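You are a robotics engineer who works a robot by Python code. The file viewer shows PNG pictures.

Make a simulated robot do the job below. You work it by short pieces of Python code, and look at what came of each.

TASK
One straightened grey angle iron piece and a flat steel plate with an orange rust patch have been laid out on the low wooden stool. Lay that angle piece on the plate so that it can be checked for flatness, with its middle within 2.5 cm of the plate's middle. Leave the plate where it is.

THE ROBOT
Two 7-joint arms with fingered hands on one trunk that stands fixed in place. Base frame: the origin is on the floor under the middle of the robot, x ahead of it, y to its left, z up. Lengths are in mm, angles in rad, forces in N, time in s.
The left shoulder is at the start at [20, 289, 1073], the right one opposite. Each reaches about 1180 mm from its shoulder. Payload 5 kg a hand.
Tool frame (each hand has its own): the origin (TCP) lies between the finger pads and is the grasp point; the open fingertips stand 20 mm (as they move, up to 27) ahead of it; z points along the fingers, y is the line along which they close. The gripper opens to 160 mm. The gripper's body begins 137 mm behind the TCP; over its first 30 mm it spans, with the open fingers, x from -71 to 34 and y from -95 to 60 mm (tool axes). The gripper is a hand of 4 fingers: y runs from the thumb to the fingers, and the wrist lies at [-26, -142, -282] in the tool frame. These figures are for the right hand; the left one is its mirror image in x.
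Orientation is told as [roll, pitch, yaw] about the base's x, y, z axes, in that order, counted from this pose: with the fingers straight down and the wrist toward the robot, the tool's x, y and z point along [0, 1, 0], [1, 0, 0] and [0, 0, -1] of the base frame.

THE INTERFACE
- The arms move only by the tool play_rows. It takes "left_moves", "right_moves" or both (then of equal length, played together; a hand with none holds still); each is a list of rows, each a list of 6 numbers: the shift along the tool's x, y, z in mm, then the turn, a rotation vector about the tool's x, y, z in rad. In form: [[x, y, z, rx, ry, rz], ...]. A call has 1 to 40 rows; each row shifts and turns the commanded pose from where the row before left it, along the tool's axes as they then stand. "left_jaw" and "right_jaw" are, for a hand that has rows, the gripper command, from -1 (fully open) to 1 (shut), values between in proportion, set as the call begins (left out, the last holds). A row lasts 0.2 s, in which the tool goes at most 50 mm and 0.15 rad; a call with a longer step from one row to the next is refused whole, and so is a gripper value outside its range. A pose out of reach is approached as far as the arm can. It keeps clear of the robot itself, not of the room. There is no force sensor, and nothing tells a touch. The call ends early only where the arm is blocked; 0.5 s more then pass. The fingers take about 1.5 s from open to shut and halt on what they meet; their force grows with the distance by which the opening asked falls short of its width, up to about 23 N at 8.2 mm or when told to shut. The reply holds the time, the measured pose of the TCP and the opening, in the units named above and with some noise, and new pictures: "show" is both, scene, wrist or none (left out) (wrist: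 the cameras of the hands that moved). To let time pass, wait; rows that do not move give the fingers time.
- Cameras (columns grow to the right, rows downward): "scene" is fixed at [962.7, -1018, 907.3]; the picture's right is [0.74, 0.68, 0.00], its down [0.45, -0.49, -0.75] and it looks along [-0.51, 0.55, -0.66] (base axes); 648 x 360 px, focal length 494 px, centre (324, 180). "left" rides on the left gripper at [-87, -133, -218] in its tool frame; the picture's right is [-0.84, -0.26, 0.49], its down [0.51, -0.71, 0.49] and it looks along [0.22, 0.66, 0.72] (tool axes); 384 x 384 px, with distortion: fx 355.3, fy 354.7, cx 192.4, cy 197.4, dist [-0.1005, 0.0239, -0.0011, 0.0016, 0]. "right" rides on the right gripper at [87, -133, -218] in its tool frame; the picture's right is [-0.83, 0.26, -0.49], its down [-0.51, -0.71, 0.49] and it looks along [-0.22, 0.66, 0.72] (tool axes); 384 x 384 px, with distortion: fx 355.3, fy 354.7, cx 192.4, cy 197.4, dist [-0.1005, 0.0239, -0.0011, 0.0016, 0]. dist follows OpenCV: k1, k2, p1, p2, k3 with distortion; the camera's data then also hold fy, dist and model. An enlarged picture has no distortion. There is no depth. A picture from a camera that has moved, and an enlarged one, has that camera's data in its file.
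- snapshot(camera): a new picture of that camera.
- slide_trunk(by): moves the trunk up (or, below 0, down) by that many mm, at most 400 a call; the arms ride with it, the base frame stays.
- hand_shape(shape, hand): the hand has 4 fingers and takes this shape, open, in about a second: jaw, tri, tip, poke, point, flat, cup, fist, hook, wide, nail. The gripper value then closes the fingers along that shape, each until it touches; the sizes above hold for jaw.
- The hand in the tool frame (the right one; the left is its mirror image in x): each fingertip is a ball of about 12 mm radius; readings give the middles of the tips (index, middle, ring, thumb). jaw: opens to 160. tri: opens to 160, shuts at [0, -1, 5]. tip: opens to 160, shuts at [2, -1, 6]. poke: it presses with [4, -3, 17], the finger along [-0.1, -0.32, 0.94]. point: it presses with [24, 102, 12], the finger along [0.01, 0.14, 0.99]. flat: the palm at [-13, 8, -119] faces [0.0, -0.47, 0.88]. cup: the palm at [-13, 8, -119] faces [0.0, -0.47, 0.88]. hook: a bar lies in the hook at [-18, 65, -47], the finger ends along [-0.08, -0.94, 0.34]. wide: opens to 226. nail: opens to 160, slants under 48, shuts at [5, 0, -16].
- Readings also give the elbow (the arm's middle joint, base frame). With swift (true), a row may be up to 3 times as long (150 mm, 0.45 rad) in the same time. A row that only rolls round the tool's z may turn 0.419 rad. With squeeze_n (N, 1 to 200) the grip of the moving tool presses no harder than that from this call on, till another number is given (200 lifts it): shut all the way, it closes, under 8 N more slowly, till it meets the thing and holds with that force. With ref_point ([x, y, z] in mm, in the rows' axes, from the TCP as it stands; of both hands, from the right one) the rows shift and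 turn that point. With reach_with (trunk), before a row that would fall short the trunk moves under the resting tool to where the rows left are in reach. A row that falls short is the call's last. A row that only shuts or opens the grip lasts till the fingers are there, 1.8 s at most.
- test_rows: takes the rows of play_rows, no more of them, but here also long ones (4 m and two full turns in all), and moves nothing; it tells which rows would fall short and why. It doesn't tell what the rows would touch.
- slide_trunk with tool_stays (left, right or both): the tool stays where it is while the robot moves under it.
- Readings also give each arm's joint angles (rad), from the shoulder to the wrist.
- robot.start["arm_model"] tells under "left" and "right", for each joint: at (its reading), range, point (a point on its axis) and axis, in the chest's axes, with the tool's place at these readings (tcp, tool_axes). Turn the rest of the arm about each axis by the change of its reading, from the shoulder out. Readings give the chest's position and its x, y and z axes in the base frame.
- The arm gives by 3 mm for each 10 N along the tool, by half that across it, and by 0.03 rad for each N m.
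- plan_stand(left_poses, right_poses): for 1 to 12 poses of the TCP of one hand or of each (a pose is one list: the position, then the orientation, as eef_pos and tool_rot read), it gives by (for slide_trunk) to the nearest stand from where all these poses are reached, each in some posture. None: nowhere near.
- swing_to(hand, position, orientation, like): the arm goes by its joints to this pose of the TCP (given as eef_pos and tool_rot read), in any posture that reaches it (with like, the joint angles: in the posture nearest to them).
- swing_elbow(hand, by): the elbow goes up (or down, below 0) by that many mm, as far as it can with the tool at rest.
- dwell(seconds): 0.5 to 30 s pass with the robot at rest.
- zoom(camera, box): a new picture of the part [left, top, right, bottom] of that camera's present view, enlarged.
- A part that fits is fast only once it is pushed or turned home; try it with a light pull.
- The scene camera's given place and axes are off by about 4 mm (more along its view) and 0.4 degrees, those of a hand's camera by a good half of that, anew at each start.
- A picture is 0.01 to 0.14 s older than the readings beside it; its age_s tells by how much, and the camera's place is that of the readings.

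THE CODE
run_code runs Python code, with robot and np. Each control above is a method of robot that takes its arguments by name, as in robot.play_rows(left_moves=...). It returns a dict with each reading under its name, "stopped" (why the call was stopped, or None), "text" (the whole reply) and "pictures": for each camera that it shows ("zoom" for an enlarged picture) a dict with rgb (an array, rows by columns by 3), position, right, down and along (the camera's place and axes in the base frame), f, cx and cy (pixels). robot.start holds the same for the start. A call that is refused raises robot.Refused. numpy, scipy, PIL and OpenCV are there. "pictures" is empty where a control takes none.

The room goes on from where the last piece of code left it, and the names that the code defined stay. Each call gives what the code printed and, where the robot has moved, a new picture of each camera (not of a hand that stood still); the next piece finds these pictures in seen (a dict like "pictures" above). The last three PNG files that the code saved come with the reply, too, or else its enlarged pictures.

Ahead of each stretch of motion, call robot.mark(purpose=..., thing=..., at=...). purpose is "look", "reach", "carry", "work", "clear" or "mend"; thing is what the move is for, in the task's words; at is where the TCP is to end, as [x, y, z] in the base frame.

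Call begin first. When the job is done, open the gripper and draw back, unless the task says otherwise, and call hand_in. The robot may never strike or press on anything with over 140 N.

Request:
begin()

```text
The code runs in /workdir/runs/start0.
time_s: 0.0
left_eef_pos: [597.6, -56.7, 416.5]
left_tool_rot: [0.002, 0.001, 0.0]
left_width: 159.6
left_shape: jaw
left_fingertips: [[-11.1, 90.7, 5.0], [19.5, 91.9, 6.0], [47.6, 93.7, -0.1], [0.2, -93.1, 3.3]]
left_joint angles: [1.484, -0.038, 0.733, 1.59, 0.644, 1.021, -0.894]
left_elbow: [462.6, 247.2, 1009.7]
right_eef_pos: [141.8, -650.1, 355.4]
right_tool_rot: [0.002, -0.001, 0.0]
right_width: 159.4
right_shape: jaw
right_fingertips: [[10.7, 91.1, 4.8], [-19.2, 91.8, 6.2], [-48.1, 92.9, -0.2], [0.3, -92.2, 2.6]]
right_joint angles: [1.311, 1.023, -0.29, 1.833, -1.021, 1.292, -0.084]
right_elbow: [229.4, -677.6, 981.6]
trunk travel left (down, up): [-75.0, 615.0]
chest position: [6.0, -4.6, 1072.3]
chest axes: [[1.0, 0.0002, -0.0051], [-0.0002, 1.0, 0.0044], [0.0051, -0.0044, 1.0]]
at 0 s; pictures: scene, right, left
```

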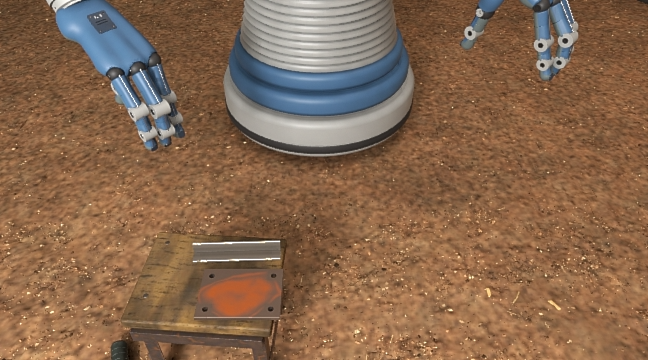

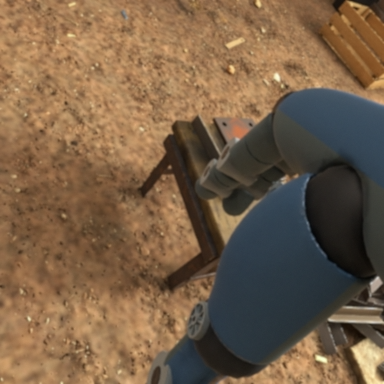

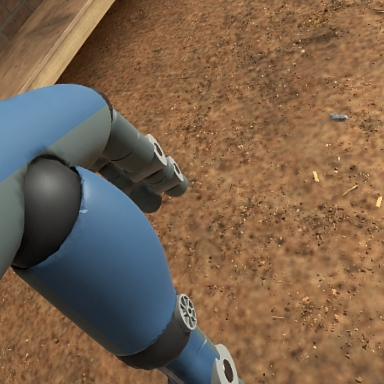

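```python
import numpy as np
from PIL import Image
print(robot.start.keys())
for k,v in robot.start['pictures'].items():
    print(k,{a:b for a,b in v.items() if a!='rgb'})
print(robot.start['arm_model'])
z1=robot.zoom(camera='scene',box=[110,215,310,360])
z2=robot.zoom(camera='scene',box=[180,225,300,330])
z3=robot.zoom(camera='right',box=[130,90,300,300])
for z in (z1,z2,z3):
    print(z['text']); print({a:(b if a!='rgb' else b.shape) for a,b in z['pictures']['zoom'].items()})
```

```text
dict_keys(['stopped', 'text', 'time_s', 'left_eef_pos', 'left_tool_rot', 'left_width', 'left_shape', 'left_fingertips', 'left_joint angles', 'left_elbow', 'right_eef_pos', 'right_tool_rot', 'right_width', 'right_shape', 'right_fingertips', 'right_joint angles', 'right_elbow', 'trunk travel left (down, up)', 'chest position', 'chest axes', 'pictures', 'arm_model'])
scene {'position': array([  962.7, -1018. ,   907.3]), 'right': array([0.7367, 0.6762, 0.    ]), 'down': array([ 0.448 , -0.4882, -0.749 ]), 'along': array([-0.5064,  0.5518, -0.6626]), 'f': 494.5, 'cx': 324.0, 'cy': 180.0, 'age_s': 0.127}
right {'position': array([   8.6, -563.3,  571.9]), 'right': array([ 0.2599, -0.8353,  0.4846]), 'down': array([-0.7101, -0.5054, -0.4902]), 'along': array([ 0.6544, -0.2167, -0.7244]), 'f': 355.3, 'cx': 192.4, 'cy': 197.4, 'fy': 354.7, 'dist': array([-0.1005,  0.0239, -0.0011,  0.0016,  0.    ]), 'model': 'radial', 'age_s': 0.09}
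left {'position': array([ 464.1, -143.1,  634.9]), 'right': array([-0.2582, -0.8337, -0.4882]), 'down': array([-0.7097,  0.5065, -0.4896]), 'along': array([ 0.6554,  0.2201, -0.7225]), 'f': 355.3, 'cx': 192.4, 'cy': 197.4, 'fy': 354.7, 'dist': array([-0.1005,  0.0239, -0.0011,  0.0016,  0.    ]), 'model': 'radial', 'age_s': 0.1}
{'left': {'at': [1.4837, -0.0377, 0.73251, 1.59052, 0.64385, 1.02172, -0.89343], 'range': [[-1.15192, 2.96706], [-0.40143, 2.56563], [-2.56563, 2.56563], [0.03491, 2.51327], [-2.86234, 2.86234], [-2.00713, 2.00713], [-3.00197, 3.00197]], 'point': [[14.5, 213.0, 0.1], [14.5, 293.8, -0.3], [148.1, 288.7, -11.3], [456.9, 253.5, -62.3], [477.4, 163.2, -162.7], [447.7, -25.1, -368.8], [481.2, -25.4, -412.4]], 'axis': [[0.0, -1.0, 0.0044], [0.0819, 0.0044, 0.9966], [-0.9959, 0.038, 0.0817], [-0.0269, 0.7401, -0.672], [0.1058, 0.6706, 0.7343], [0.6182, -0.6227, 0.4797], [-0.6092, 0.0061, 0.793]], 'slides': [False, False, False, False, False, False, False], 'tcp': [592.7, -53.6, -649.2], 'tool_axes': [[-0.0003, 1.0, -0.0079], [1.0, 0.0004, 0.0093], [0.0093, -0.0079, -0.9999]]}, 'right': {'at': [1.31022, 1.02329, -0.28885, 1.8319, -1.02137, 1.29119, -0.08325], 'range': [[-1.15192, 2.96706], [-0.40143, 2.56563], [-2.56563, 2.56563], [0.03491, 2.51327], [-2.86234, 2.86234], [-2.00713, 2.00713], [-3.00197, 3.00197]], 'point': [[14.5, -203.5, 1.9], [14.5, -284.3, 2.3], [82.1, -398.9, -14.9], [223.2, -671.7, -84.8], [157.6, -691.9, -202.9], [-8.4, -671.2, -428.3], [25.1, -671.6, -472.0]], 'axis': [[0.0, -1.0, 0.0044], [-0.2527, -0.0043, -0.9675], [0.5037, -0.8544, -0.1277], [0.7199, 0.4968, -0.4846], [-0.5914, 0.0736, -0.803], [-0.0661, -0.9969, -0.0427], [0.6093, -0.0064, -0.7929]], 'slides': [False, False, False, False, False, False, False], 'tcp': [136.7, -647.1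, -709.1], 'tool_axes': [[0.0002, 1.0, -0.008], [1.0, -0.0001, 0.0094], [0.0094, -0.008, -0.9999]]}}
2.48 times; it has an f, cx and cy of its own
{'position': array([  962.7, -1018. ,   907.3]), 'right': array([0.7367, 0.6762, 0.    ]), 'down': array([ 0.448 , -0.4882, -0.749 ]), 'along': array([-0.5064,  0.5518, -0.6626]), 'f': 1227.8, 'cx': 607.0, 'cy': -86.9, 'age_s': 0.127, 'rgb': (360, 648, 3)}
3.43 times; it has an f, cx and cy of its own
{'position': array([  962.7, -1018. ,   907.3]), 'right': array([0.7367, 0.6762, 0.    ]), 'down': array([ 0.448 , -0.4882, -0.749 ]), 'along': array([-0.5064,  0.5518, -0.6626]), 'f': 1695.6, 'cx': 612.0, 'cy': -154.3, 'age_s': 0.127, 'rgb': (360, 648, 3)}
1.79 times; it has an f, cx and cy of its own
{'position': array([   8.6, -563.3,  571.9]), 'right': array([ 0.2599, -0.8353,  0.4846]), 'down': array([-0.7101, -0.5054, -0.4902]), 'along': array([ 0.6544, -0.2167, -0.7244]), 'f': 637.6, 'cx': 150.5, 'cy': 196.1, 'age_s': 0.09, 'rgb': (384, 384, 3)}
at 0 s; pictures: 002_zoom.png, 003_zoom.png, 004_zoom.png
```

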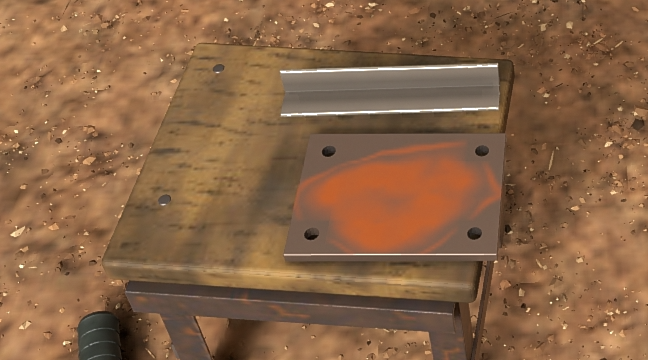

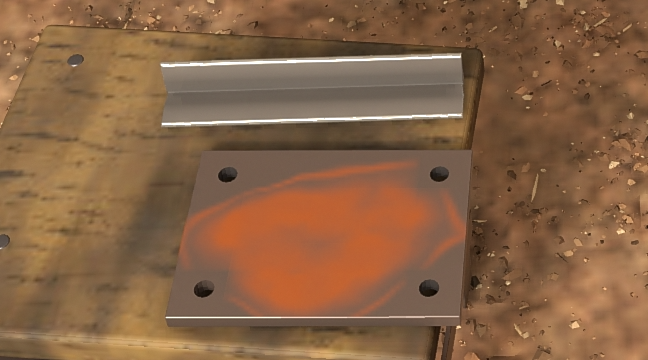

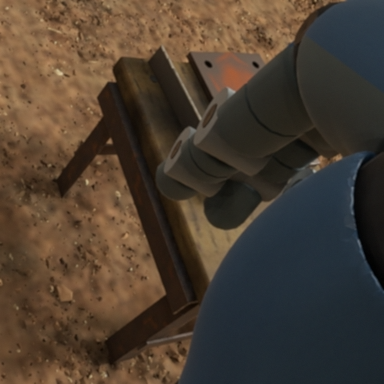

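```python
za=robot.zoom(camera='scene',box=[185,232,245,272])['pictures']['zoom']
zb=robot.zoom(camera='scene',box=[235,232,295,272])['pictures']['zoom']
zc=robot.zoom(camera='right',box=[180,105,260,185])['pictures']['zoom']
for n,z in zip('abc',(za,zb,zc)):
    print({a:(b if a!='rgb' else b.shape) for a,b in z.items()})
    im=Image.fromarray(z['rgb']); im=im.resize((im.width*2,im.height*2),Image.LANCZOS); im.save(f'z{n}.png')
```

```text
{'position': array([  962.7, -1018. ,   907.3]), 'right': array([0.7367, 0.6762, 0.    ]), 'down': array([ 0.448 , -0.4882, -0.749 ]), 'along': array([-0.5064,  0.5518, -0.6626]), 'f': 4450.9, 'cx': 1305.0, 'cy': -468.0, 'age_s': 0.127, 'rgb': (360, 648, 3)}
{'position': array([  962.7, -1018. ,   907.3]), 'right': array([0.7367, 0.6762, 0.    ]), 'down': array([ 0.448 , -0.4882, -0.749 ]), 'along': array([-0.5064,  0.5518, -0.6626]), 'f': 4450.9, 'cx': 855.0, 'cy': -468.0, 'age_s': 0.127, 'rgb': (360, 648, 3)}
{'position': array([   8.6, -563.3,  571.9]), 'right': array([ 0.2599, -0.8353,  0.4846]), 'down': array([-0.7101, -0.5054, -0.4902]), 'along': array([ 0.6544, -0.2167, -0.7244]), 'f': 1685.1, 'cx': 60.0, 'cy': 442.9, 'age_s': 0.09, 'rgb': (384, 384, 3)}
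at 0 s; pictures: za.png, zb.png, zc.png
```

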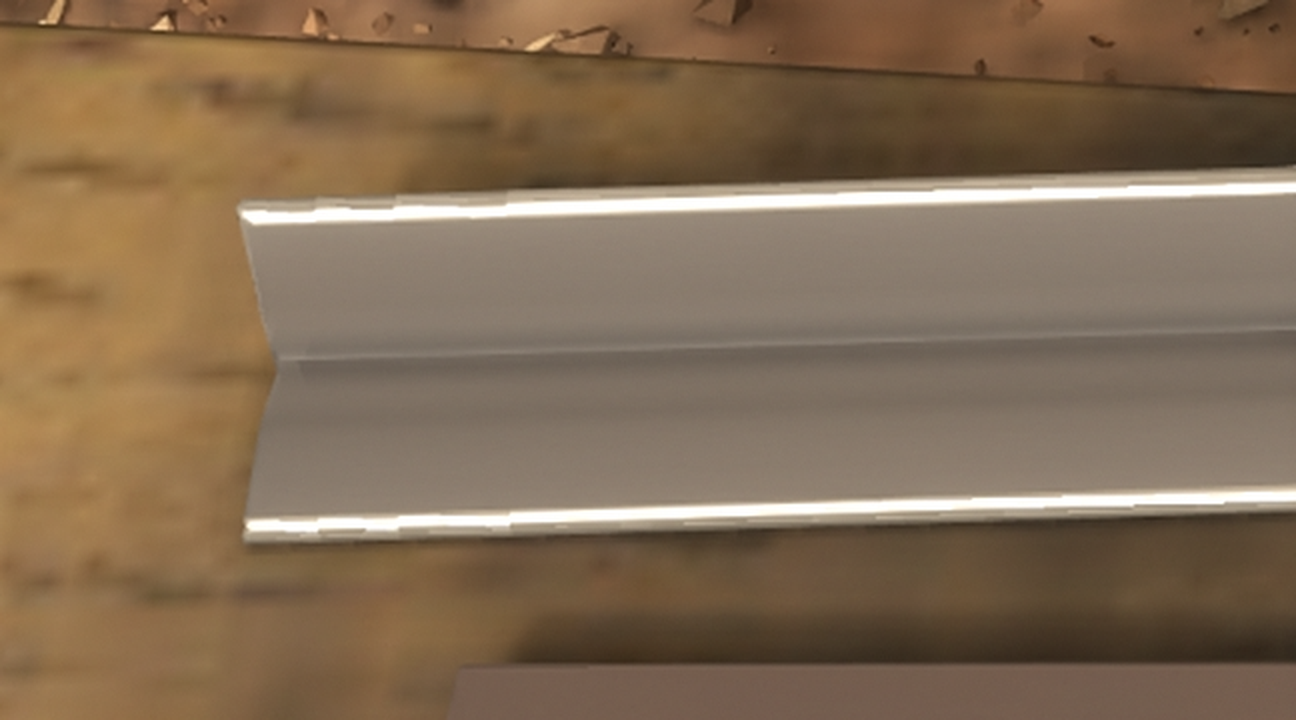

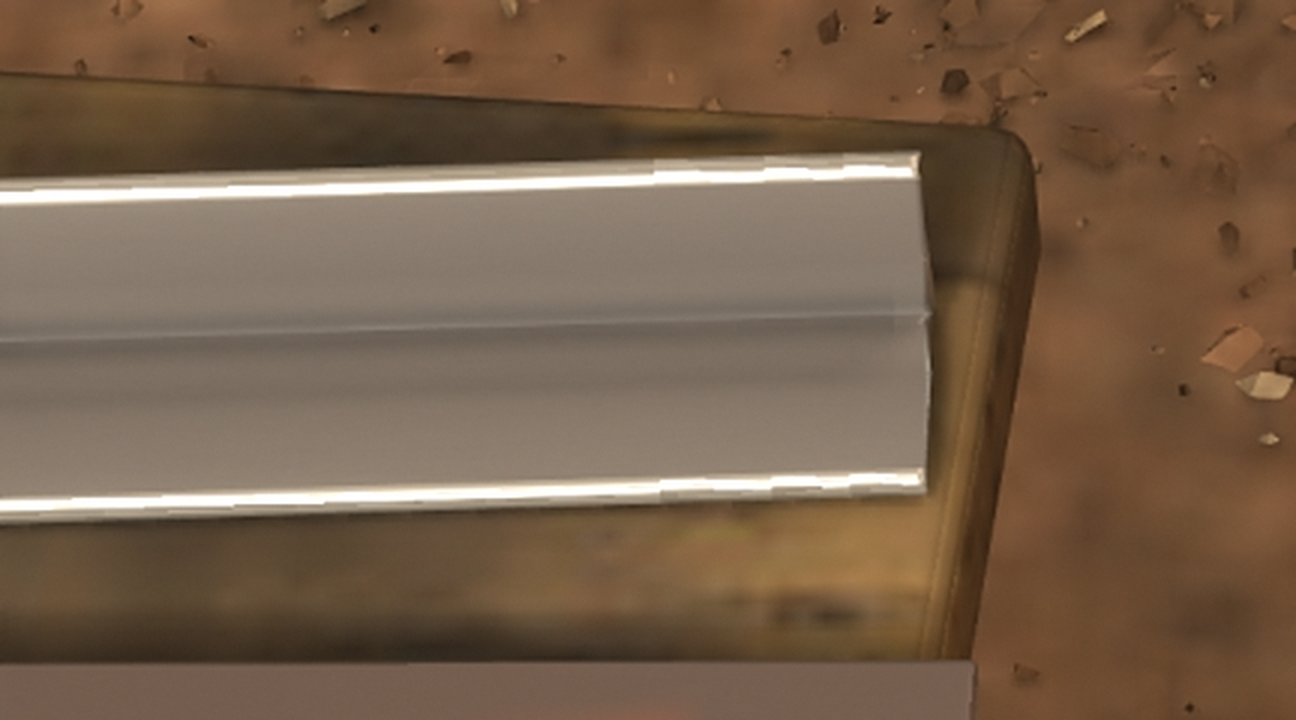

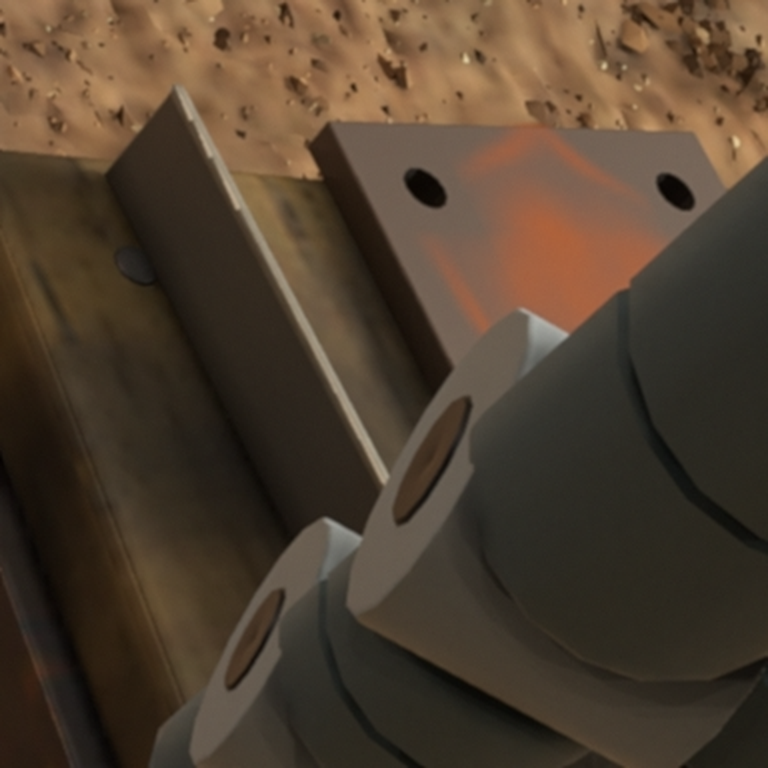

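```python
def ray(c,u,v):
    d=np.array(c['along'])+np.array(c['right'])*(u-c['cx'])/c['f']+np.array(c['down'])*(v-c['cy'])/c['f']
    return np.array(c['position'],float),d/np.linalg.norm(d)
def tri(*rs):
    A=np.zeros((3,3));b=np.zeros(3)
    for p,d in rs:
        M=np.eye(3)-np.outer(d,d);A+=M;b+=M@p
    x=np.linalg.solve(A,b)
    return x,[round(float(np.linalg.norm(np.cross(x-p,d))),1) for p,d in rs]
def onz(r,z):
    p,d=r; return p+d*(z-p[2])/d[2]
def proj(c,P):
    q=np.array(P)-c['position']; w=q@c['along']
    return np.array([c['cx']+c['f']*(q@c['right'])/w,c['cy']+c['f']*(q@c['down'])/w])
np.set_printoptions(precision=1,suppress=True)
Z2=z2['pictures']['zoom']; Z1=z1['pictures']['zoom']
h=lambda u,v:((u+.5)/2-.5,(v+.5)/2-.5)
print('plate FR',tri(ray(Z2,471.5,150.5),ray(zc,*h(331,122))))
print('plate NR',tri(ray(Z2,459,317),ray(zc,*h(693,132))))
print('hole FR',tri(ray(Z2,439,174),ray(zc,*h(425,187))))
print('hole NR',tri(ray(Z2,429,288),ray(zc,*h(676,190))))
print('angle top R',tri(ray(zb,*h(918,156)),ray(zc,*h(177,88))))
print('angle bot R',tri(ray(zb,*h(932,312)),ray(zc,*h(107,175))))
```

```text
plate FR (array([ 533.3, -659.5,  204.6]), [1.1, 1.1])
plate NR (array([ 600.7, -732.1,  204.6]), [0.7, 0.7])
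hole FR (array([ 532.2, -681.3,  205. ]), [0.9, 0.9])
hole NR (array([ 578.7, -731.3,  205.3]), [0.9, 0.9])
angle top R (array([ 492.5, -627. ,  221.4]), [1.4, 1.4])
angle bot R (array([ 492.5, -626.6,  197.2]), [1.0, 1.0])
at 0 s; pictures: none, as the robot has not moved
```

```python
pc=[onz(ray(Z2,*p),204.8) for p in [(202,151),(471.5,150.5),(459,317),(166,317)]]
print(np.array(pc), np.mean(pc,0))
print([np.linalg.norm(pc[i]-pc[(i+1)%4]) for i in range(4)])
ph=[onz(ray(Z2,*p),204.8) for p in [(227,174),(439,174),(429,288),(204,288)]]
print(np.array(ph),np.mean(ph,0))
# plate thickness
for zz in (194,195,196,197,198):
    print(zz,proj(Z2,[*pc[2][:2],zz]),proj(Z2,[*pc[3][:2],zz]))
tL=onz(ray(za,*h(240,205)),222); tR=onz(ray(zb,*h(918,156)),222)
print('top',tL,tR,np.linalg.norm(tL-tR),np.degrees(np.arctan2(*(tR-tL)[[1,0]])))
for zz in (194,196,198,200):
    print(zz,'crease',onz(ray(za,*h(278,360)),zz),onz(ray(zb,*h(925,315)),zz),'toe top',onz(ray(za,*h(246,524)),zz),onz(ray(zb,*h(922,476)),zz),'toe bot',onz(ray(za,*h(245,543)),zz),onz(ray(zb,*h(925,493)),zz))
for p in [(197,44),(513,61),(478,295),(103,262)]:
    print('stool',onz(ray(Z1,*p),195))
print('nails',onz(ray(Z1,218,68),195),onz(ray(Z1,165,200),195),onz(ray(zc,*h(135,266)),195))
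```

```text
[[ 430.7 -753.4  204.8]
 [ 533.7 -658.5  204.8]
 [ 601.  -731.5  204.8]
 [ 498.3 -825.8  204.8]] [ 515.9 -742.3  204.8]
[np.float64(139.99263536421287), np.float64(99.36610283943672), np.float64(139.40305027843976), np.float64(99.04327031070633)]
[[ 452.2 -753.8  204.8]
 [ 532.3 -680.3  204.8]
 [ 578.7 -730.2  204.8]
 [ 498.6 -803.7  204.8]] [ 515.4 -742.   204.8]
194 [460.4 329.8] [170.  329.8]
195 [460.3 328.6] [169.6 328.7]
196 [460.2 327.5] [169.3 327.5]
197 [460.  326.3] [168.9 326.3]
198 [459.9 325.1] [168.5 325.2]
top [ 379.8 -738.7  222. ] [ 493.  -625.8  222. ] 159.84196626848035 44.91152424897481
194 crease [ 376.4 -737.4  194. ] [ 490.3 -624.5  194. ] toe top [ 391.8 -752.7  194. ] [ 505.7 -639.6  194. ] toe bot [ 393.7 -754.2  194. ] [ 507.5 -640.9  194. ]
196 crease [ 378.  -738.2  196. ] [ 491.7 -625.6  196. ] toe top [ 393.4 -753.4  196. ] [ 507.  -640.7  196. ] toe bot [ 395.3 -755.   196. ] [ 508.8 -642.   196. ]
198 crease [ 379.7 -738.9  198. ] [ 493.  -626.7  198. ] toe top [ 395.  -754.2  198. ] [ 508.3 -641.7  198. ] toe bot [ 396.9 -755.7  198. ] [ 510.1 -643.1  198. ]
200 crease [ 381.3 -739.7  200. ] [ 494.3 -627.8  200. ] toe top [ 396.6 -754.9  200. ] [ 509.5 -642.8  200. ] toe bot [ 398.5 -756.4  200. ] [ 511.4 -644.1  200. ]
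stool [ 286.7 -755.2  195. ]
stool [ 481.3 -600.5  195. ]
stool [ 609.2 -756.4  195. ]
stool [ 408.2 -907.8  195. ]
nails [ 319.8 -758.4  195. ] [ 395.6 -852.8  195. ] [ 477.4 -639.2  195. ]
at 0 s; pictures: none, as the robot has not moved
```

```python
from scipy.spatial.transform import Rotation as Rot, Slerp
R0=np.array([[0,1,0],[1,0,0],[0,0,-1.]]).T
def Rof(rpy): return Rot.from_euler('xyz',rpy).as_matrix()@R0
def rows_from(p0,Ra,poses):
    rows=[];p=np.array(p0,float);R=Ra
    for q,S in poses:
        rows.append([*(R.T@(np.array(q)-p)),*Rot.from_matrix(R.T@S).as_rotvec()]);p=np.array(q,float);R=S
    return [[float(x) for x in r] for r in rows]
def ease(n):
    t=np.arange(1,n+1)/n; return 0.5*t+0.5*(3*t**2-2*t**3)
def bez(P,s):
    P=[np.array(p,float) for p in P]
    while len(P)>1: P=[a*(1-s)+b*s for a,b in zip(P[:-1],P[1:])]
    return P[0]
def path(P,Ra,Rb,n):
    sl=Slerp([0,1],Rot.from_matrix([Ra,Rb]))
    return [(bez(P,s),sl(min(s,1)).as_matrix()) for s in ease(n)]
cp=np.array(robot.start['right_eef_pos']); cR=Rof(robot.start['right_tool_rot'])
mid=(tL+tR)/2; print(mid)
Rg=Rof([0,0,np.radians(-45.1)]); print(Rg)
pre=np.array([mid[0],mid[1],285.])
P1=path([cp,[pre[0]-60,pre[1]+7,350],pre],cR,Rg,11)
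r1=rows_from(cp,cR,P1); print(np.round(r1,2))
rest=[([mid[0],mid[1],220],Rg),([mid[0],mid[1],260],Rg),([509,-735,260],Rg),([509,-735,228],Rg),([509,-735,330],Rg)]
print(robot.test_rows(right_moves=rows_from(cp,cR,P1+rest))['text'])
```

```text
[ 436.4 -682.3  222. ]
[[ 0.7  0.7  0. ]
 [ 0.7 -0.7  0. ]
 [ 0.   0.  -1. ]]
[[-2.8 26.2  0.8  0.  -0.   0. ]
 [-2.1 33.9  1.8  0.  -0.   0.1]
 [-0.1 38.   3.   0.  -0.   0.1]
 [ 2.8 38.9  4.6  0.  -0.   0.1]
 [ 5.7 36.9  6.4  0.  -0.   0.1]
 [ 8.  32.7  8.   0.  -0.   0.1]
 [ 9.2 27.   9.3  0.  -0.   0.1]
 [ 9.2 20.9 10.1  0.  -0.   0.1]
 [ 8.2 15.1 10.1  0.  -0.   0.1]
 [ 6.4 10.1  9.2  0.  -0.   0.1]
 [ 4.4  6.   7.2  0.  -0.   0. ]]
every row is in reach
right fingertips at the last pose, as now bent (base frame): [[579.0, -792.0, 327.0], [559.0, -813.0, 326.0], [539.0, -835.0, 332.0], [442.0, -669.0, 329.0]]
at 0 s; pictures: scene
```

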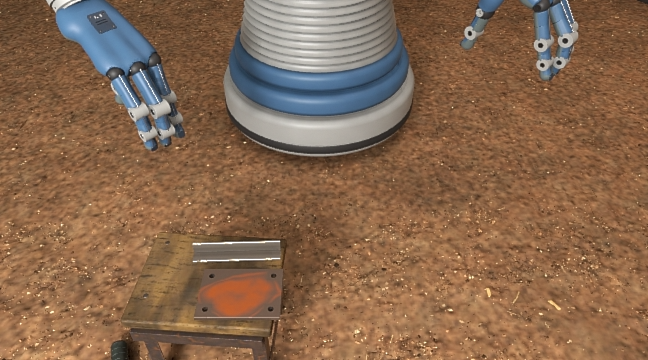

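```python
robot.mark(purpose='reach',thing='grey angle iron piece',at=[float(mid[0]),float(mid[1]),220.])
r=robot.play_rows(right_moves=r1,right_jaw=0.4,show='none')
cp,cR=P1[-1]
print(r['text'])
```

```text
time_s: 3.4
left_eef_pos: [597.6, -56.5, 416.9]
left_tool_rot: [0.002, 0.001, 0.0]
left_width: 159.6
left_shape: jaw
left_fingertips: [[-11.1, 90.7, 5.0], [19.5, 91.9, 6.0], [47.6, 93.7, -0.1], [0.2, -93.1, 3.3]]
left_joint angles: [1.487, -0.038, 0.733, 1.595, 0.646, 1.025, -0.892]
left_elbow: [464.6, 249.7, 1010.7]
right_eef_pos: [435.4, -684.0, 285.6]
right_tool_rot: [0.0, 0.0, -0.789]
right_width: 46.8
right_shape: jaw
right_fingertips: [[9.6, 35.5, 6.6], [-19.2, 37.6, 6.5], [-48.4, 36.7, -0.3], [-0.5, -37.7, 5.0]]
right_joint angles: [1.41, 0.719, 0.021, 1.571, -0.037, 0.773, 0.138]
right_elbow: [345.4, -581.5, 983.3]
right joints allow a turn about the tool's z of: [2.618, -2.443]
trunk travel left (down, up): [-75.0, 615.0]
chest position: [7.7, -5.0, 1072.5]
chest axes: [[1.0, 0.0001, -0.0067], [-0.0001, 1.0, 0.004], [0.0067, -0.004, 1.0]]
at 3 s; pictures: scene, right
```

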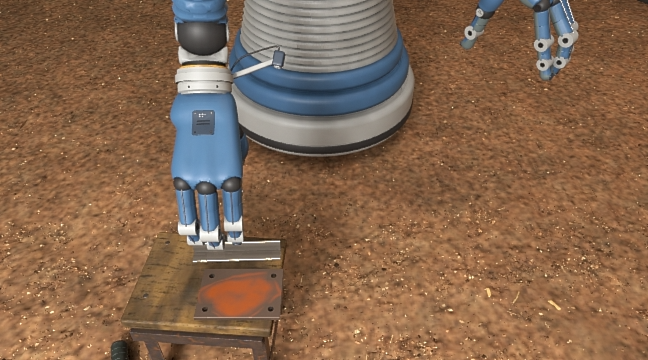

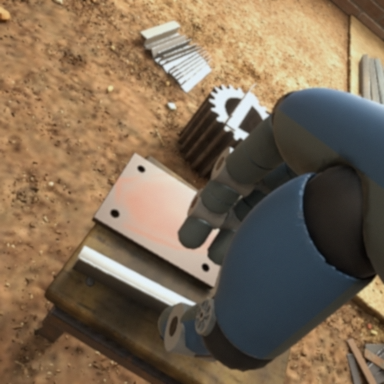

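```python
zd=robot.zoom(camera='right',box=[60,200,160,300])['pictures']['zoom']
ze=robot.zoom(camera='right',box=[80,140,230,290])['pictures']['zoom']
zf=robot.zoom(camera='scene',box=[165,205,295,280])['pictures']['zoom']
for n,z in zip('def',(zd,ze,zf)):
    print({a:(b if a!='rgb' else b.shape) for a,b in z.items()})
    im=Image.fromarray(z['rgb']); im=im.resize((im.width*2,im.height*2),Image.LANCZOS); im.save(f'z{n}.png')
H=lambda p:(np.array(p)+.5)*2-.5
print('tR',H(proj(zd,tR)),'botR',H(proj(zd,[492.5,-626.6,196.5])))
print('pc',[H(proj(ze,p)) for p in pc],[H(proj(ze,p)) for p in ph])
Rn=Rof(r['right_tool_rot'])
for t in r['right_fingertips']:
    P=np.array(r['right_eef_pos'])+Rn@np.array(t); print(P,H(proj(zf,P)),H(proj(ze,P)))
```

```text
{'position': array([ 404.5, -527.4,  502.4]), 'right': array([-0.4, -0.8,  0.5]), 'down': array([-0.9,  0.1, -0.5]), 'along': array([ 0.3, -0.6, -0.7]), 'f': 1319.5, 'cx': 504.3, 'cy': -8.7, 'age_s': 0.119, 'rgb': (384, 384, 3)}
{'position': array([ 404.5, -527.4,  502.4]), 'right': array([-0.4, -0.8,  0.5]), 'down': array([-0.9,  0.1, -0.5]), 'along': array([ 0.3, -0.6, -0.7]), 'f': 893.4, 'cx': 288.4, 'cy': 146.2, 'age_s': 0.119, 'rgb': (384, 384, 3)}
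{'position': array([  962.7, -1018. ,   907.3]), 'right': array([0.7, 0.7, 0. ]), 'down': array([ 0.4, -0.5, -0.7]), 'along': array([-0.5,  0.6, -0.7]), 'f': 2373.8, 'cx': 775.2, 'cy': -120.0, 'age_s': 0.122, 'rgb': (360, 648, 3)}
tR [135.  411.2] botR [ 89.3 494.8]
pc [array([672.2, 738.8]), array([ 66.4, 377.9]), array([278.9,  59.5]), array([775.9, 384.6])] [array([629.7, 641.3]), array([174.5, 364.5]), array([309.8, 142.8]), array([708.3, 400.4])]
[ 467.2 -702.4  279. ] [695.3 294.1] [583.9 479.9]
[ 448.3 -724.2  279.1] [530.4 307.4] [732.  553.8]
[ 426.9 -744.1  285.9] [358.4 282.4] [896.4 625.9]
[ 408.5 -657.6  280.6] [677.6   0.1] [512.3 931. ]
at 3 s; pictures: zd.png, ze.png, zf.png
```

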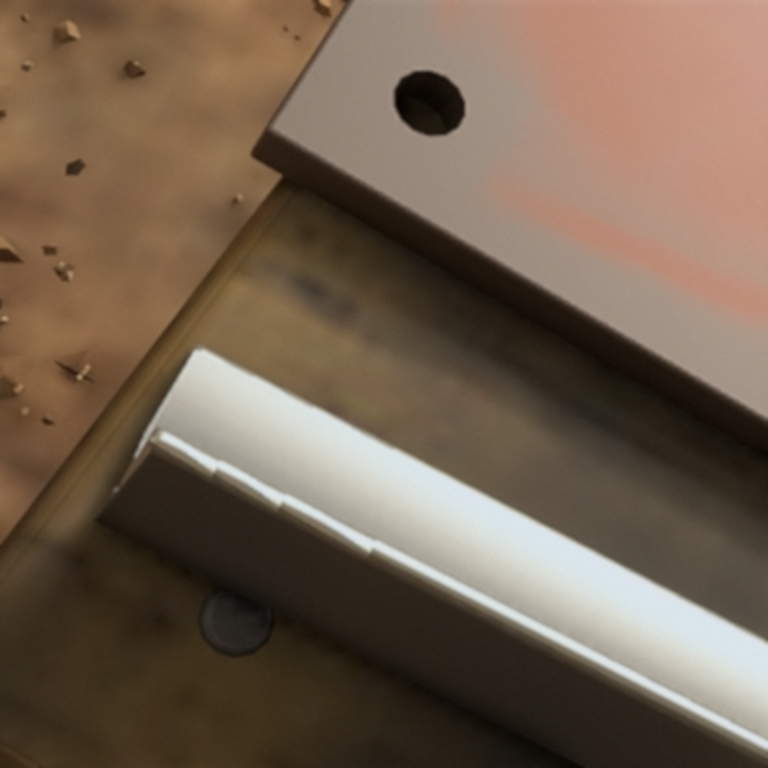

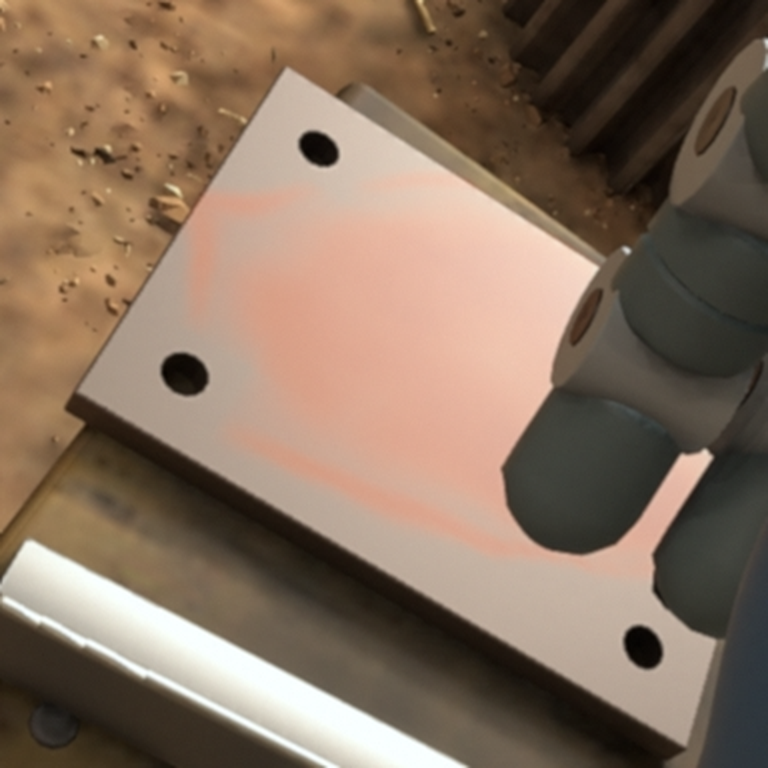

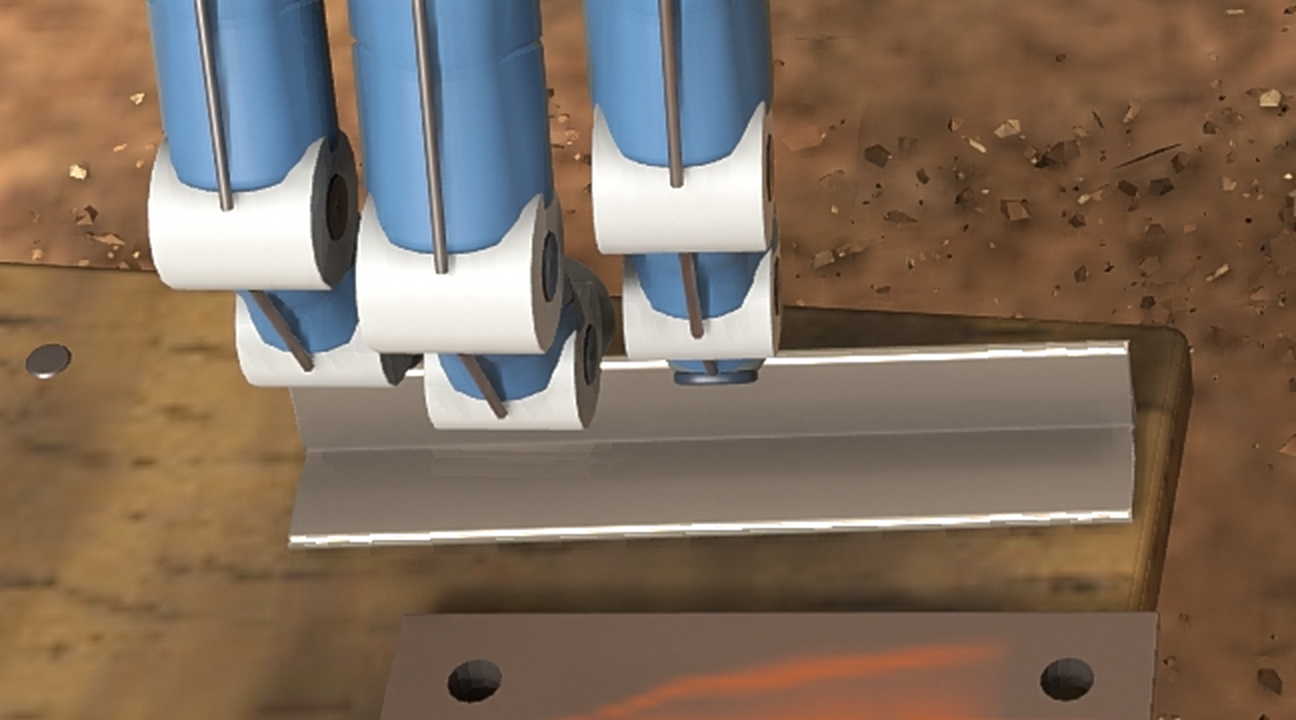

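```python
from scipy.optimize import least_squares
R_a=Rof(robot.start['right_tool_rot']); R_b=Rn
obs=[ # name, cam, kind, uv
('FR',Z2,'s',(471.5,150.5)),('FR',zc,'a',h(331,122)),('FR',ze,'b',h(76,392)),
('NR',Z2,'s',(459,317)),('NR',zc,'a',h(693,132)),('NR',ze,'b',h(287,67)),
('FL',Z2,'s',(202,151)),('FL',ze,'b',h(687,748)),
('hFR',Z2,'s',(439,174)),('hFR',zc,'a',h(425,187)),('hFR',ze,'b',h(184.5,373.5)),
('hNR',Z2,'s',(429,288)),('hNR',zc,'a',h(676,190)),('hNR',ze,'b',h(319,148.5)),
('hFL',Z2,'s',(227,174)),('hFL',ze,'b',h(643,647)),
('top',zb,'s',h(918,158)),('top',zc,'a',h(177,88)),('top',zd,'b',h(157,433)),
('bot',zc,'a',h(107,175)),('bot',zd,'b',h(99,517)),
('toe',zb,'s',h(922,476)),('toe',zd,'b',h(199,348)),
('nail',zc,'a',h(135,266)),('nail',zd,'b',h(236,622)),
('tip',ze,'b',h(574,482)),
]
names=sorted({o[0] for o in obs}-{'tip'})
tipP=np.array(r['right_eef_pos'])+Rn@np.array(r['right_fingertips'][0])
X0=np.array([tri(*[ray(o[1],*o[3]) for o in obs if o[0]==n])[0] for n in names])
def corr(c,k,x):
    if k=='s': dp=x[0:3]; dR=Rot.from_rotvec(x[3:6]).as_matrix()
    else:
        Rt=R_a if k=='a' else R_b
        e=x[12:18] if k=='a' else x[18:24]
        dp=Rt@x[6:9]+e[:3]; dR=Rot.from_rotvec(Rt@x[9:12]+e[3:]).as_matrix()
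    d=dict(c); d['position']=c['position']+dp
    for a in ('right','down','along'): d[a]=dR@c[a]
    return d
sig=np.array([3]*3+[.005]*3+[1.6]*3+[.003]*3+([.5]*3+[.0012]*3)*2)
def res(x):
    X=x[24:].reshape(-1,3); out=list(x[:24]/sig)
    for n,c,k,uv in obs:
        P=tipP if n=='tip' else X[names.index(n)]
        cc=corr(c,k,x); dist=np.linalg.norm(P-cc['position'])
        out+=list((proj(cc,P)-uv)*dist/c['f']/(1.5 if n=='tip' else .4))
    zs=[X[names.index(n)][2] for n in ('FR','NR','FL','hFR','hNR','hFL')]
    out+=list((np.array(zs)-np.mean(zs))/.3)
    return np.array(out)
s=least_squares(res,np.r_[np.zeros(24),X0.ravel()],x_scale=np.r_[sig,np.ones(X0.size)])
cov=np.linalg.inv(s.jac.T@s.jac); sd=np.sqrt(np.diag(cov))
print(s.cost,np.round(s.x[:24]/sig,1))
X=s.x[24:].reshape(-1,3)
for i,n in enumerate(names): print(n,X[i],X0[i],sd[24+3*i:27+3*i])
xc=s.x
S=lambda c:corr(c,'s',xc)
zt=X[names.index('top')][2]; zp=X[names.index('hFR')][2]
tL2=onz(ray(S(za),*h(240,207)),zt); tR2=onz(ray(S(zb),*h(918,158)),zt)
print(tL2,tR2,(tL2+tR2)/2,np.degrees(np.arctan2(*(tR2-tL2)[[1,0]])))
pc2=np.array([onz(ray(S(Z2),*p),zp) for p in [(202,151),(471.5,150.5),(459,317),(166,317)]]);print(pc2,pc2.mean(0))
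```

```text
4.516267505333716 [-0.5  0.2 -0.   0.3  0.1  1.1 -0.1  0.5 -0.1 -0.3  0.2  0.2 -0.2  0.3
  0.1  0.2 -0.  -0.1  0.  -0.4 -0.  -0.2 -0.   0.1]
FL [ 428.6 -755.1  207.3] [ 429.2 -754.2  205.1] [1.1 1.3 2. ]
FR [ 530.6 -659.7  207.2] [ 532.2 -659.5  204.3] [1.1 1.2 2. ]
NR [ 598.3 -732.2  207.2] [ 600.  -732.3  204.6] [1.2 1.3 2. ]
bot [ 489.4 -626.9  200.4] [ 489.  -626.6  199.1] [1.2 1.2 2. ]
hFL [ 450.4 -755.5  207.5] [ 451.1 -754.7  205.4] [1.1 1.3 2. ]
hFR [ 529.8 -681.5  207.4] [ 531.2 -681.3  204.8] [1.1 1.2 2. ]
hNR [ 576.4 -731.3  207.5] [ 577.9 -731.4  205.1] [1.2 1.3 2. ]
nail [ 473.  -638.2  199.9] [ 472.5 -637.9  198.7] [1.2 1.2 2. ]
toe [ 506.1 -643.9  201.7] [ 507.4 -642.9  198.3] [1.1 1.2 2.1]
top [ 490.1 -627.7  224.1] [ 491.5 -627.1  221.3] [1.1 1.2 1.9]
[ 377.8 -740.7  224.1] [ 490.1 -627.5  224.1] [ 434.  -684.1  224.1] 45.24316046270565
[[ 428.9 -755.1  207.4]
 [ 531.  -659.9  207.4]
 [ 598.6 -732.5  207.4]
 [ 496.8 -827.1  207.4]] [ 513.8 -743.7  207.4]
at 3 s; pictures: none, as the robot has not moved
```

```python
cp=np.array(r['right_eef_pos']); 
Rg2=Rof([0,0,np.radians(-44.8)])
fm=(tL2+tR2)/2+Rg2[:,1]*0.4
g=fm+Rg2[:,1]*1+Rg2[:,0]*4; g[2]=223
print(g)
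robot.mark(purpose='reach',thing='grey angle iron piece',at=g.tolist())
P2=path([cp,[g[0],g[1],260],g],cR,Rg2,5)
r=robot.play_rows(right_moves=rows_from(cp,cR,P2),right_jaw=0.7,show='none')
cp,cR=P2[-1]
print('\n'.join(l for l in r['text'].split('\n') if not l.startswith('left')))
zg=robot.zoom(camera='scene',box=[165,205,295,280])['pictures']['zoom']
zh=robot.zoom(camera='right',box=[60,160,260,360])['pictures']['zoom']
for n,z in zip('gh',(zg,zh)):
    im=Image.fromarray(z['rgb']); im=im.resize((im.width*2,im.height*2),Image.LANCZOS); im.save(f'z{n}.png')
```

```text
[ 437.8 -682.2  223. ]
time_s: 5.0
right_eef_pos: [436.6, -681.6, 225.0]
right_tool_rot: [0.002, 0.0, -0.78]
right_width: 23.2
right_shape: jaw
right_fingertips: [[9.5, 23.8, 6.6], [-19.4, 23.4, 6.5], [-48.0, 24.9, -0.4], [-0.1, -25.5, 4.3]]
right_joint angles: [1.232, 0.667, 0.101, 1.395, -0.031, 0.738, 0.182]
right_elbow: [342.5, -562.5, 924.2]
right joints allow a turn about the tool's z of: [2.094, -1.92]
trunk travel left (down, up): [-75.0, 615.0]
chest position: [7.7, -4.9, 1072.5]
chest axes: [[1.0, 0.0, -0.0067], [0.0, 1.0, 0.0039], [0.0067, -0.0039, 1.0]]
at 5 s; pictures: scene, right, zg.png, zh.png
```

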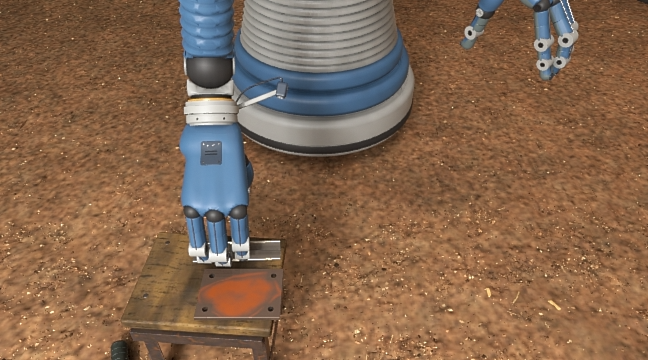

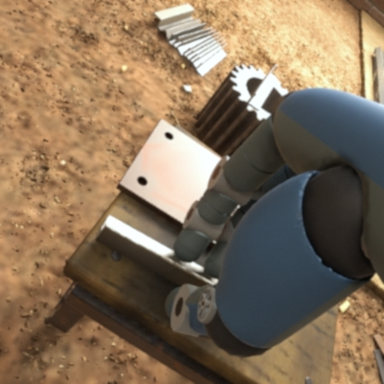

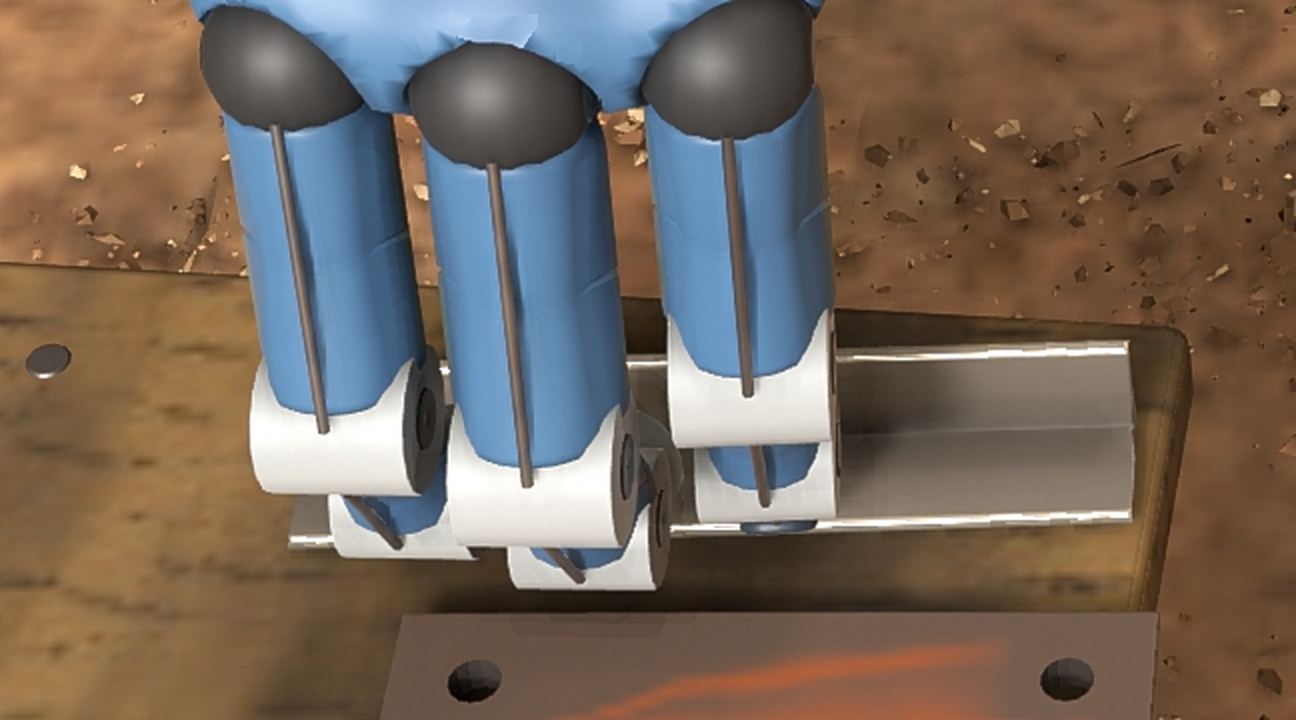

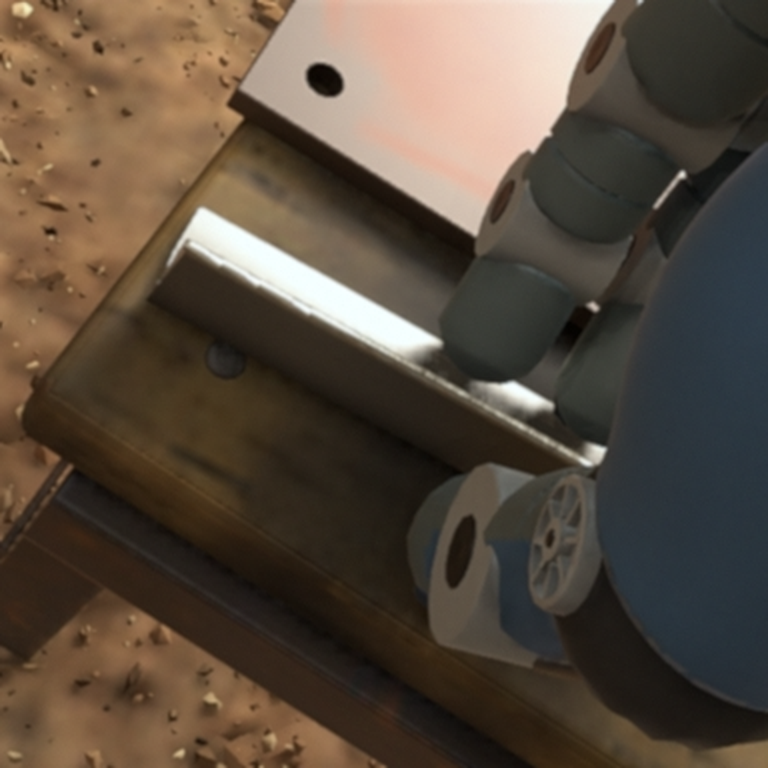

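```python
Rc=Rof(r['right_tool_rot'])
print(zh['position'], zh['position']-Rc@np.array([87,-133,-218]))
for i in range(3):
    sn=robot.snapshot(camera='right'); c=sn['pictures']['right']; print(c['position']-Rc@np.array([87,-133,-218]))
def corr2(c,Rt,x):
    d=dict(c); d['position']=c['position']+Rt@x[6:9]; dR=Rot.from_rotvec(Rt@x[9:12]).as_matrix()
    for a in ('right','down','along'): d[a]=dR@c[a]
    return d
ch=corr2(zh,Rc,xc)
for n,uv in [('top',(187,243)),('bot',(150,297)),('toe',(202,207)),('nail',(225,358)),('hFR',(324.5,80)),('FR',(239,88))]:
    P=X[names.index(n)]
    print(n,H(proj(ch,P)),uv, onz(ray(ch,*h(*uv)),P[2])-P)
```

```text
[ 403.6 -523.5  440.1] [ 437.3 -678.6  221.9]
[ 437.3 -678.6  221.9]
[ 437.3 -678.6  221.9]
[ 437.3 -678.6  221.9]
top [196.6 238. ] (187, 243) [-0.6  2.2  0. ]
bot [157.1 293.6] (150, 297) [-0.4  1.7  0. ]
toe [209.5 203.3] (202, 207) [-0.5  1.9  0. ]
nail [235.  355.7] (225, 358) [0.1 2.2 0. ]
hFR [332.5  75.3] (324.5, 80) [-1.   2.6  0. ]
FR [246.5  83.4] (239, 88) [-0.9  2.2 -0. ]
at 5 s; pictures: none, as the robot has not moved
```

```python
def show(r): print('\n'.join(l for l in r['text'].split('\n') if not l.startswith(('left','chest','trunk'))))
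def zz(sbox=[165,205,295,280],rbox=[60,160,260,360]):
    a=robot.zoom(camera='scene',box=sbox)['pictures']['zoom']
    b=robot.zoom(camera='right',box=rbox)['pictures']['zoom']
    for n,z in zip('gh',(a,b)):
        im=Image.fromarray(z['rgb']); im=im.resize((im.width*2,im.height*2),Image.LANCZOS); im.save(f'z{n}.png')
    return a,b
r=robot.play_rows(right_moves=[[0,0,0,0,0,0]],right_jaw=1,show='none')
show(r); zg,zh=zz()
```

```text
time_s: 6.5
right_eef_pos: [436.0, -678.7, 224.1]
right_tool_rot: [0.001, -0.002, -0.779]
right_width: 0.0
right_shape: jaw
right_fingertips: [[10.0, 11.0, 6.7], [-20.3, 9.8, 5.3], [-48.3, 7.9, 0.4], [-0.4, -11.8, 3.7]]
right_joint angles: [1.23, 0.667, 0.101, 1.393, -0.031, 0.738, 0.182]
right_elbow: [342.5, -565.7, 921.5]
right joints allow a turn about the tool's z of: [2.094, -1.92]
at 6 s; pictures: scene, right, zg.png, zh.png
```

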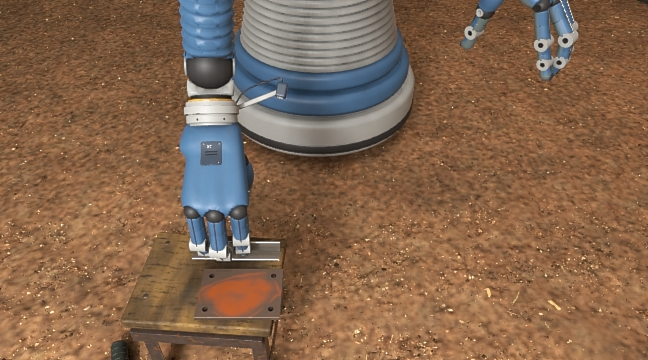

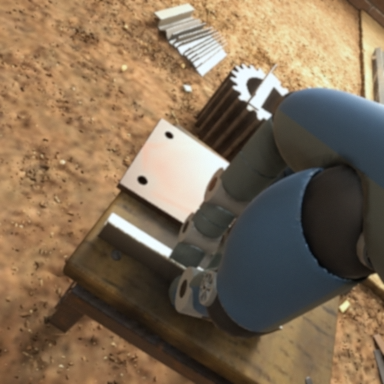

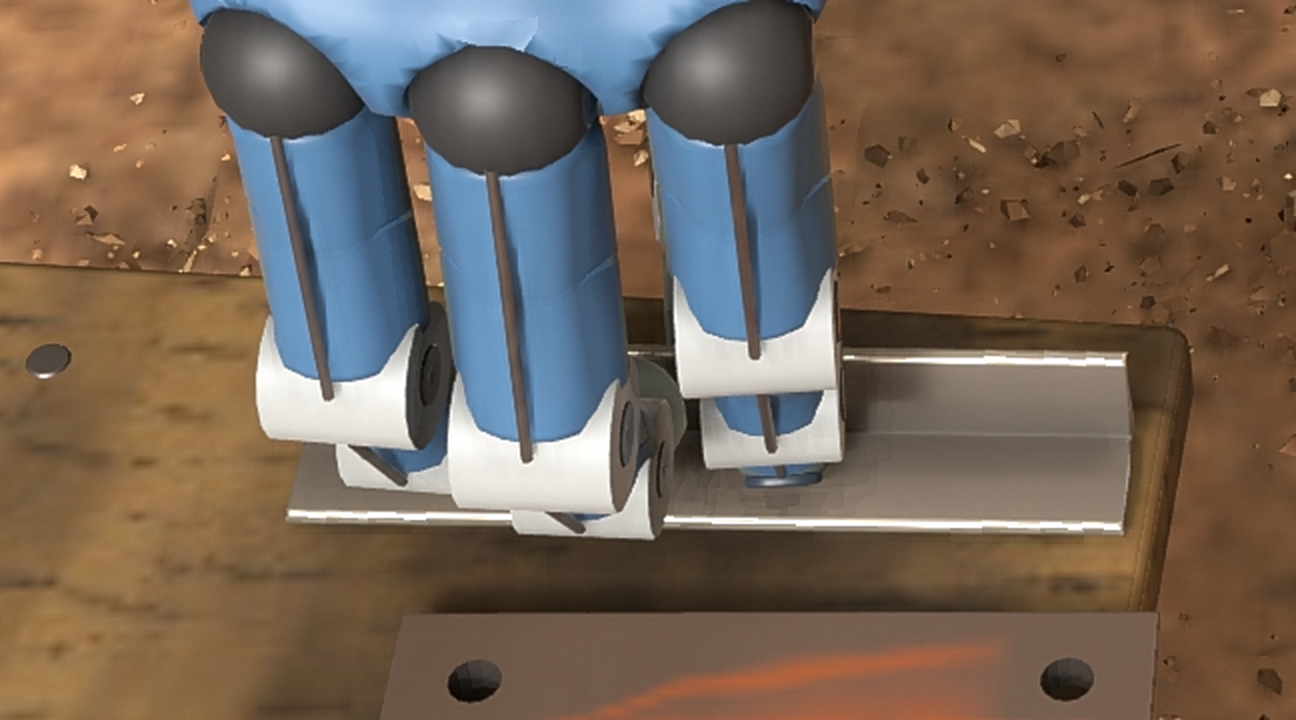

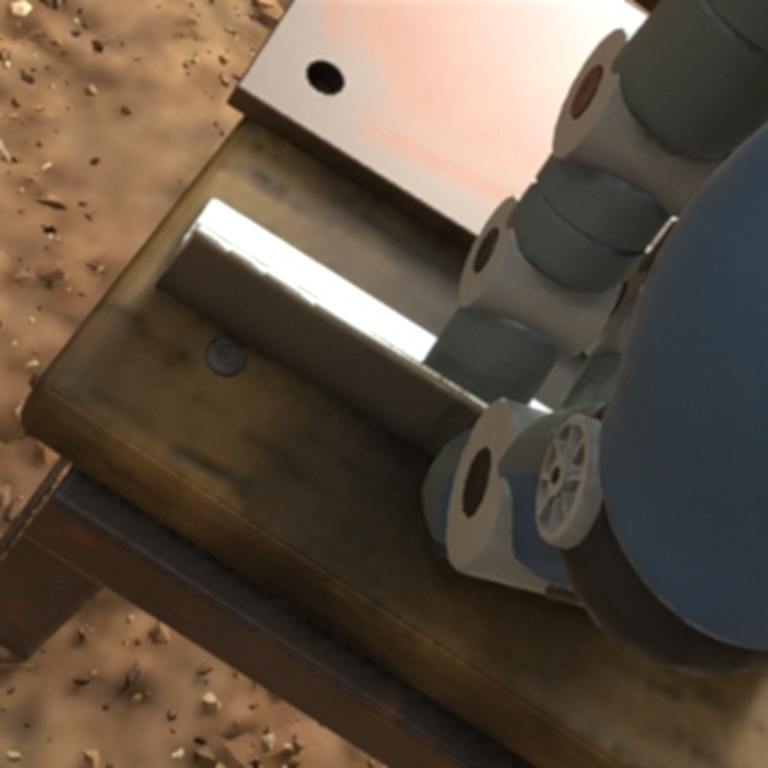

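```python
zs=X[names.index('toe')][2]
a=onz(ray(S(zg),*h(288,514)),zs); b=onz(ray(S(zg),*h(1122,526)),zs)
print('toe',a,b,np.linalg.norm(a-b)); ang=np.arctan2(*(b-a)[[1,0]]); print(np.degrees(ang))
print('top R',onz(ray(S(zg),*h(1126,354)),zt))
nrm=np.array([np.sin(ang),-np.cos(ang),0])
pm=(a+b)/2-nrm*13.5   # middle of the footprint, slightly toward the heel
plate_c=pc2.mean(0); pang=np.arctan2(*((pc2[1]-pc2[0])+(pc2[2]-pc2[3]))[[1,0]])
print('piece mid',pm,'plate',plate_c,np.degrees(pang))
d=plate_c-pm; d[2]=0
gp=cp.copy()
tgt=gp+d; tgt[2]=gp[2]+8; print(d,tgt)
robot.mark(purpose='carry',thing='grey angle iron piece',at=tgt.tolist())
P3=[(gp+[0,0,5],cR),(gp+[0,0,14],cR),(gp+[0,0,24]+d*0.03,cR),(gp+[0,0,32]+d*0.1,cR)]
r=robot.play_rows(right_moves=rows_from(cp,cR,P3),show='none'); cp,cR=P3[-1]
show(r); zg,zh=zz()
```

```text
toe [ 388.8 -753.1  201.7] [ 507.3 -647.1  201.7] 158.9923630195465
41.82268978272761
top R [ 491.7 -629.5  224.1]
piece mid [ 439.1 -690.1  201.7] plate [ 513.8 -743.7  207.4] 42.93920527167975
[ 74.7 -53.6   0. ] [ 512.5 -735.8  231. ]
time_s: 7.9
right_eef_pos: [442.9, -686.6, 255.7]
right_tool_rot: [0.002, 0.0, -0.781]
right_width: 0.0
right_shape: jaw
right_fingertips: [[10.0, 11.0, 6.7], [-19.1, 9.9, 4.7], [-48.0, 7.3, 0.3], [-0.4, -11.8, 3.7]]
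right_joint angles: [1.326, 0.693, 0.059, 1.47, -0.038, 0.738, 0.161]
right_elbow: [346.9, -572.2, 958.5]
right joints allow a turn about the tool's z of: [2.269, -2.094]
at 8 s; pictures: scene, right, zg.png, zh.png
```

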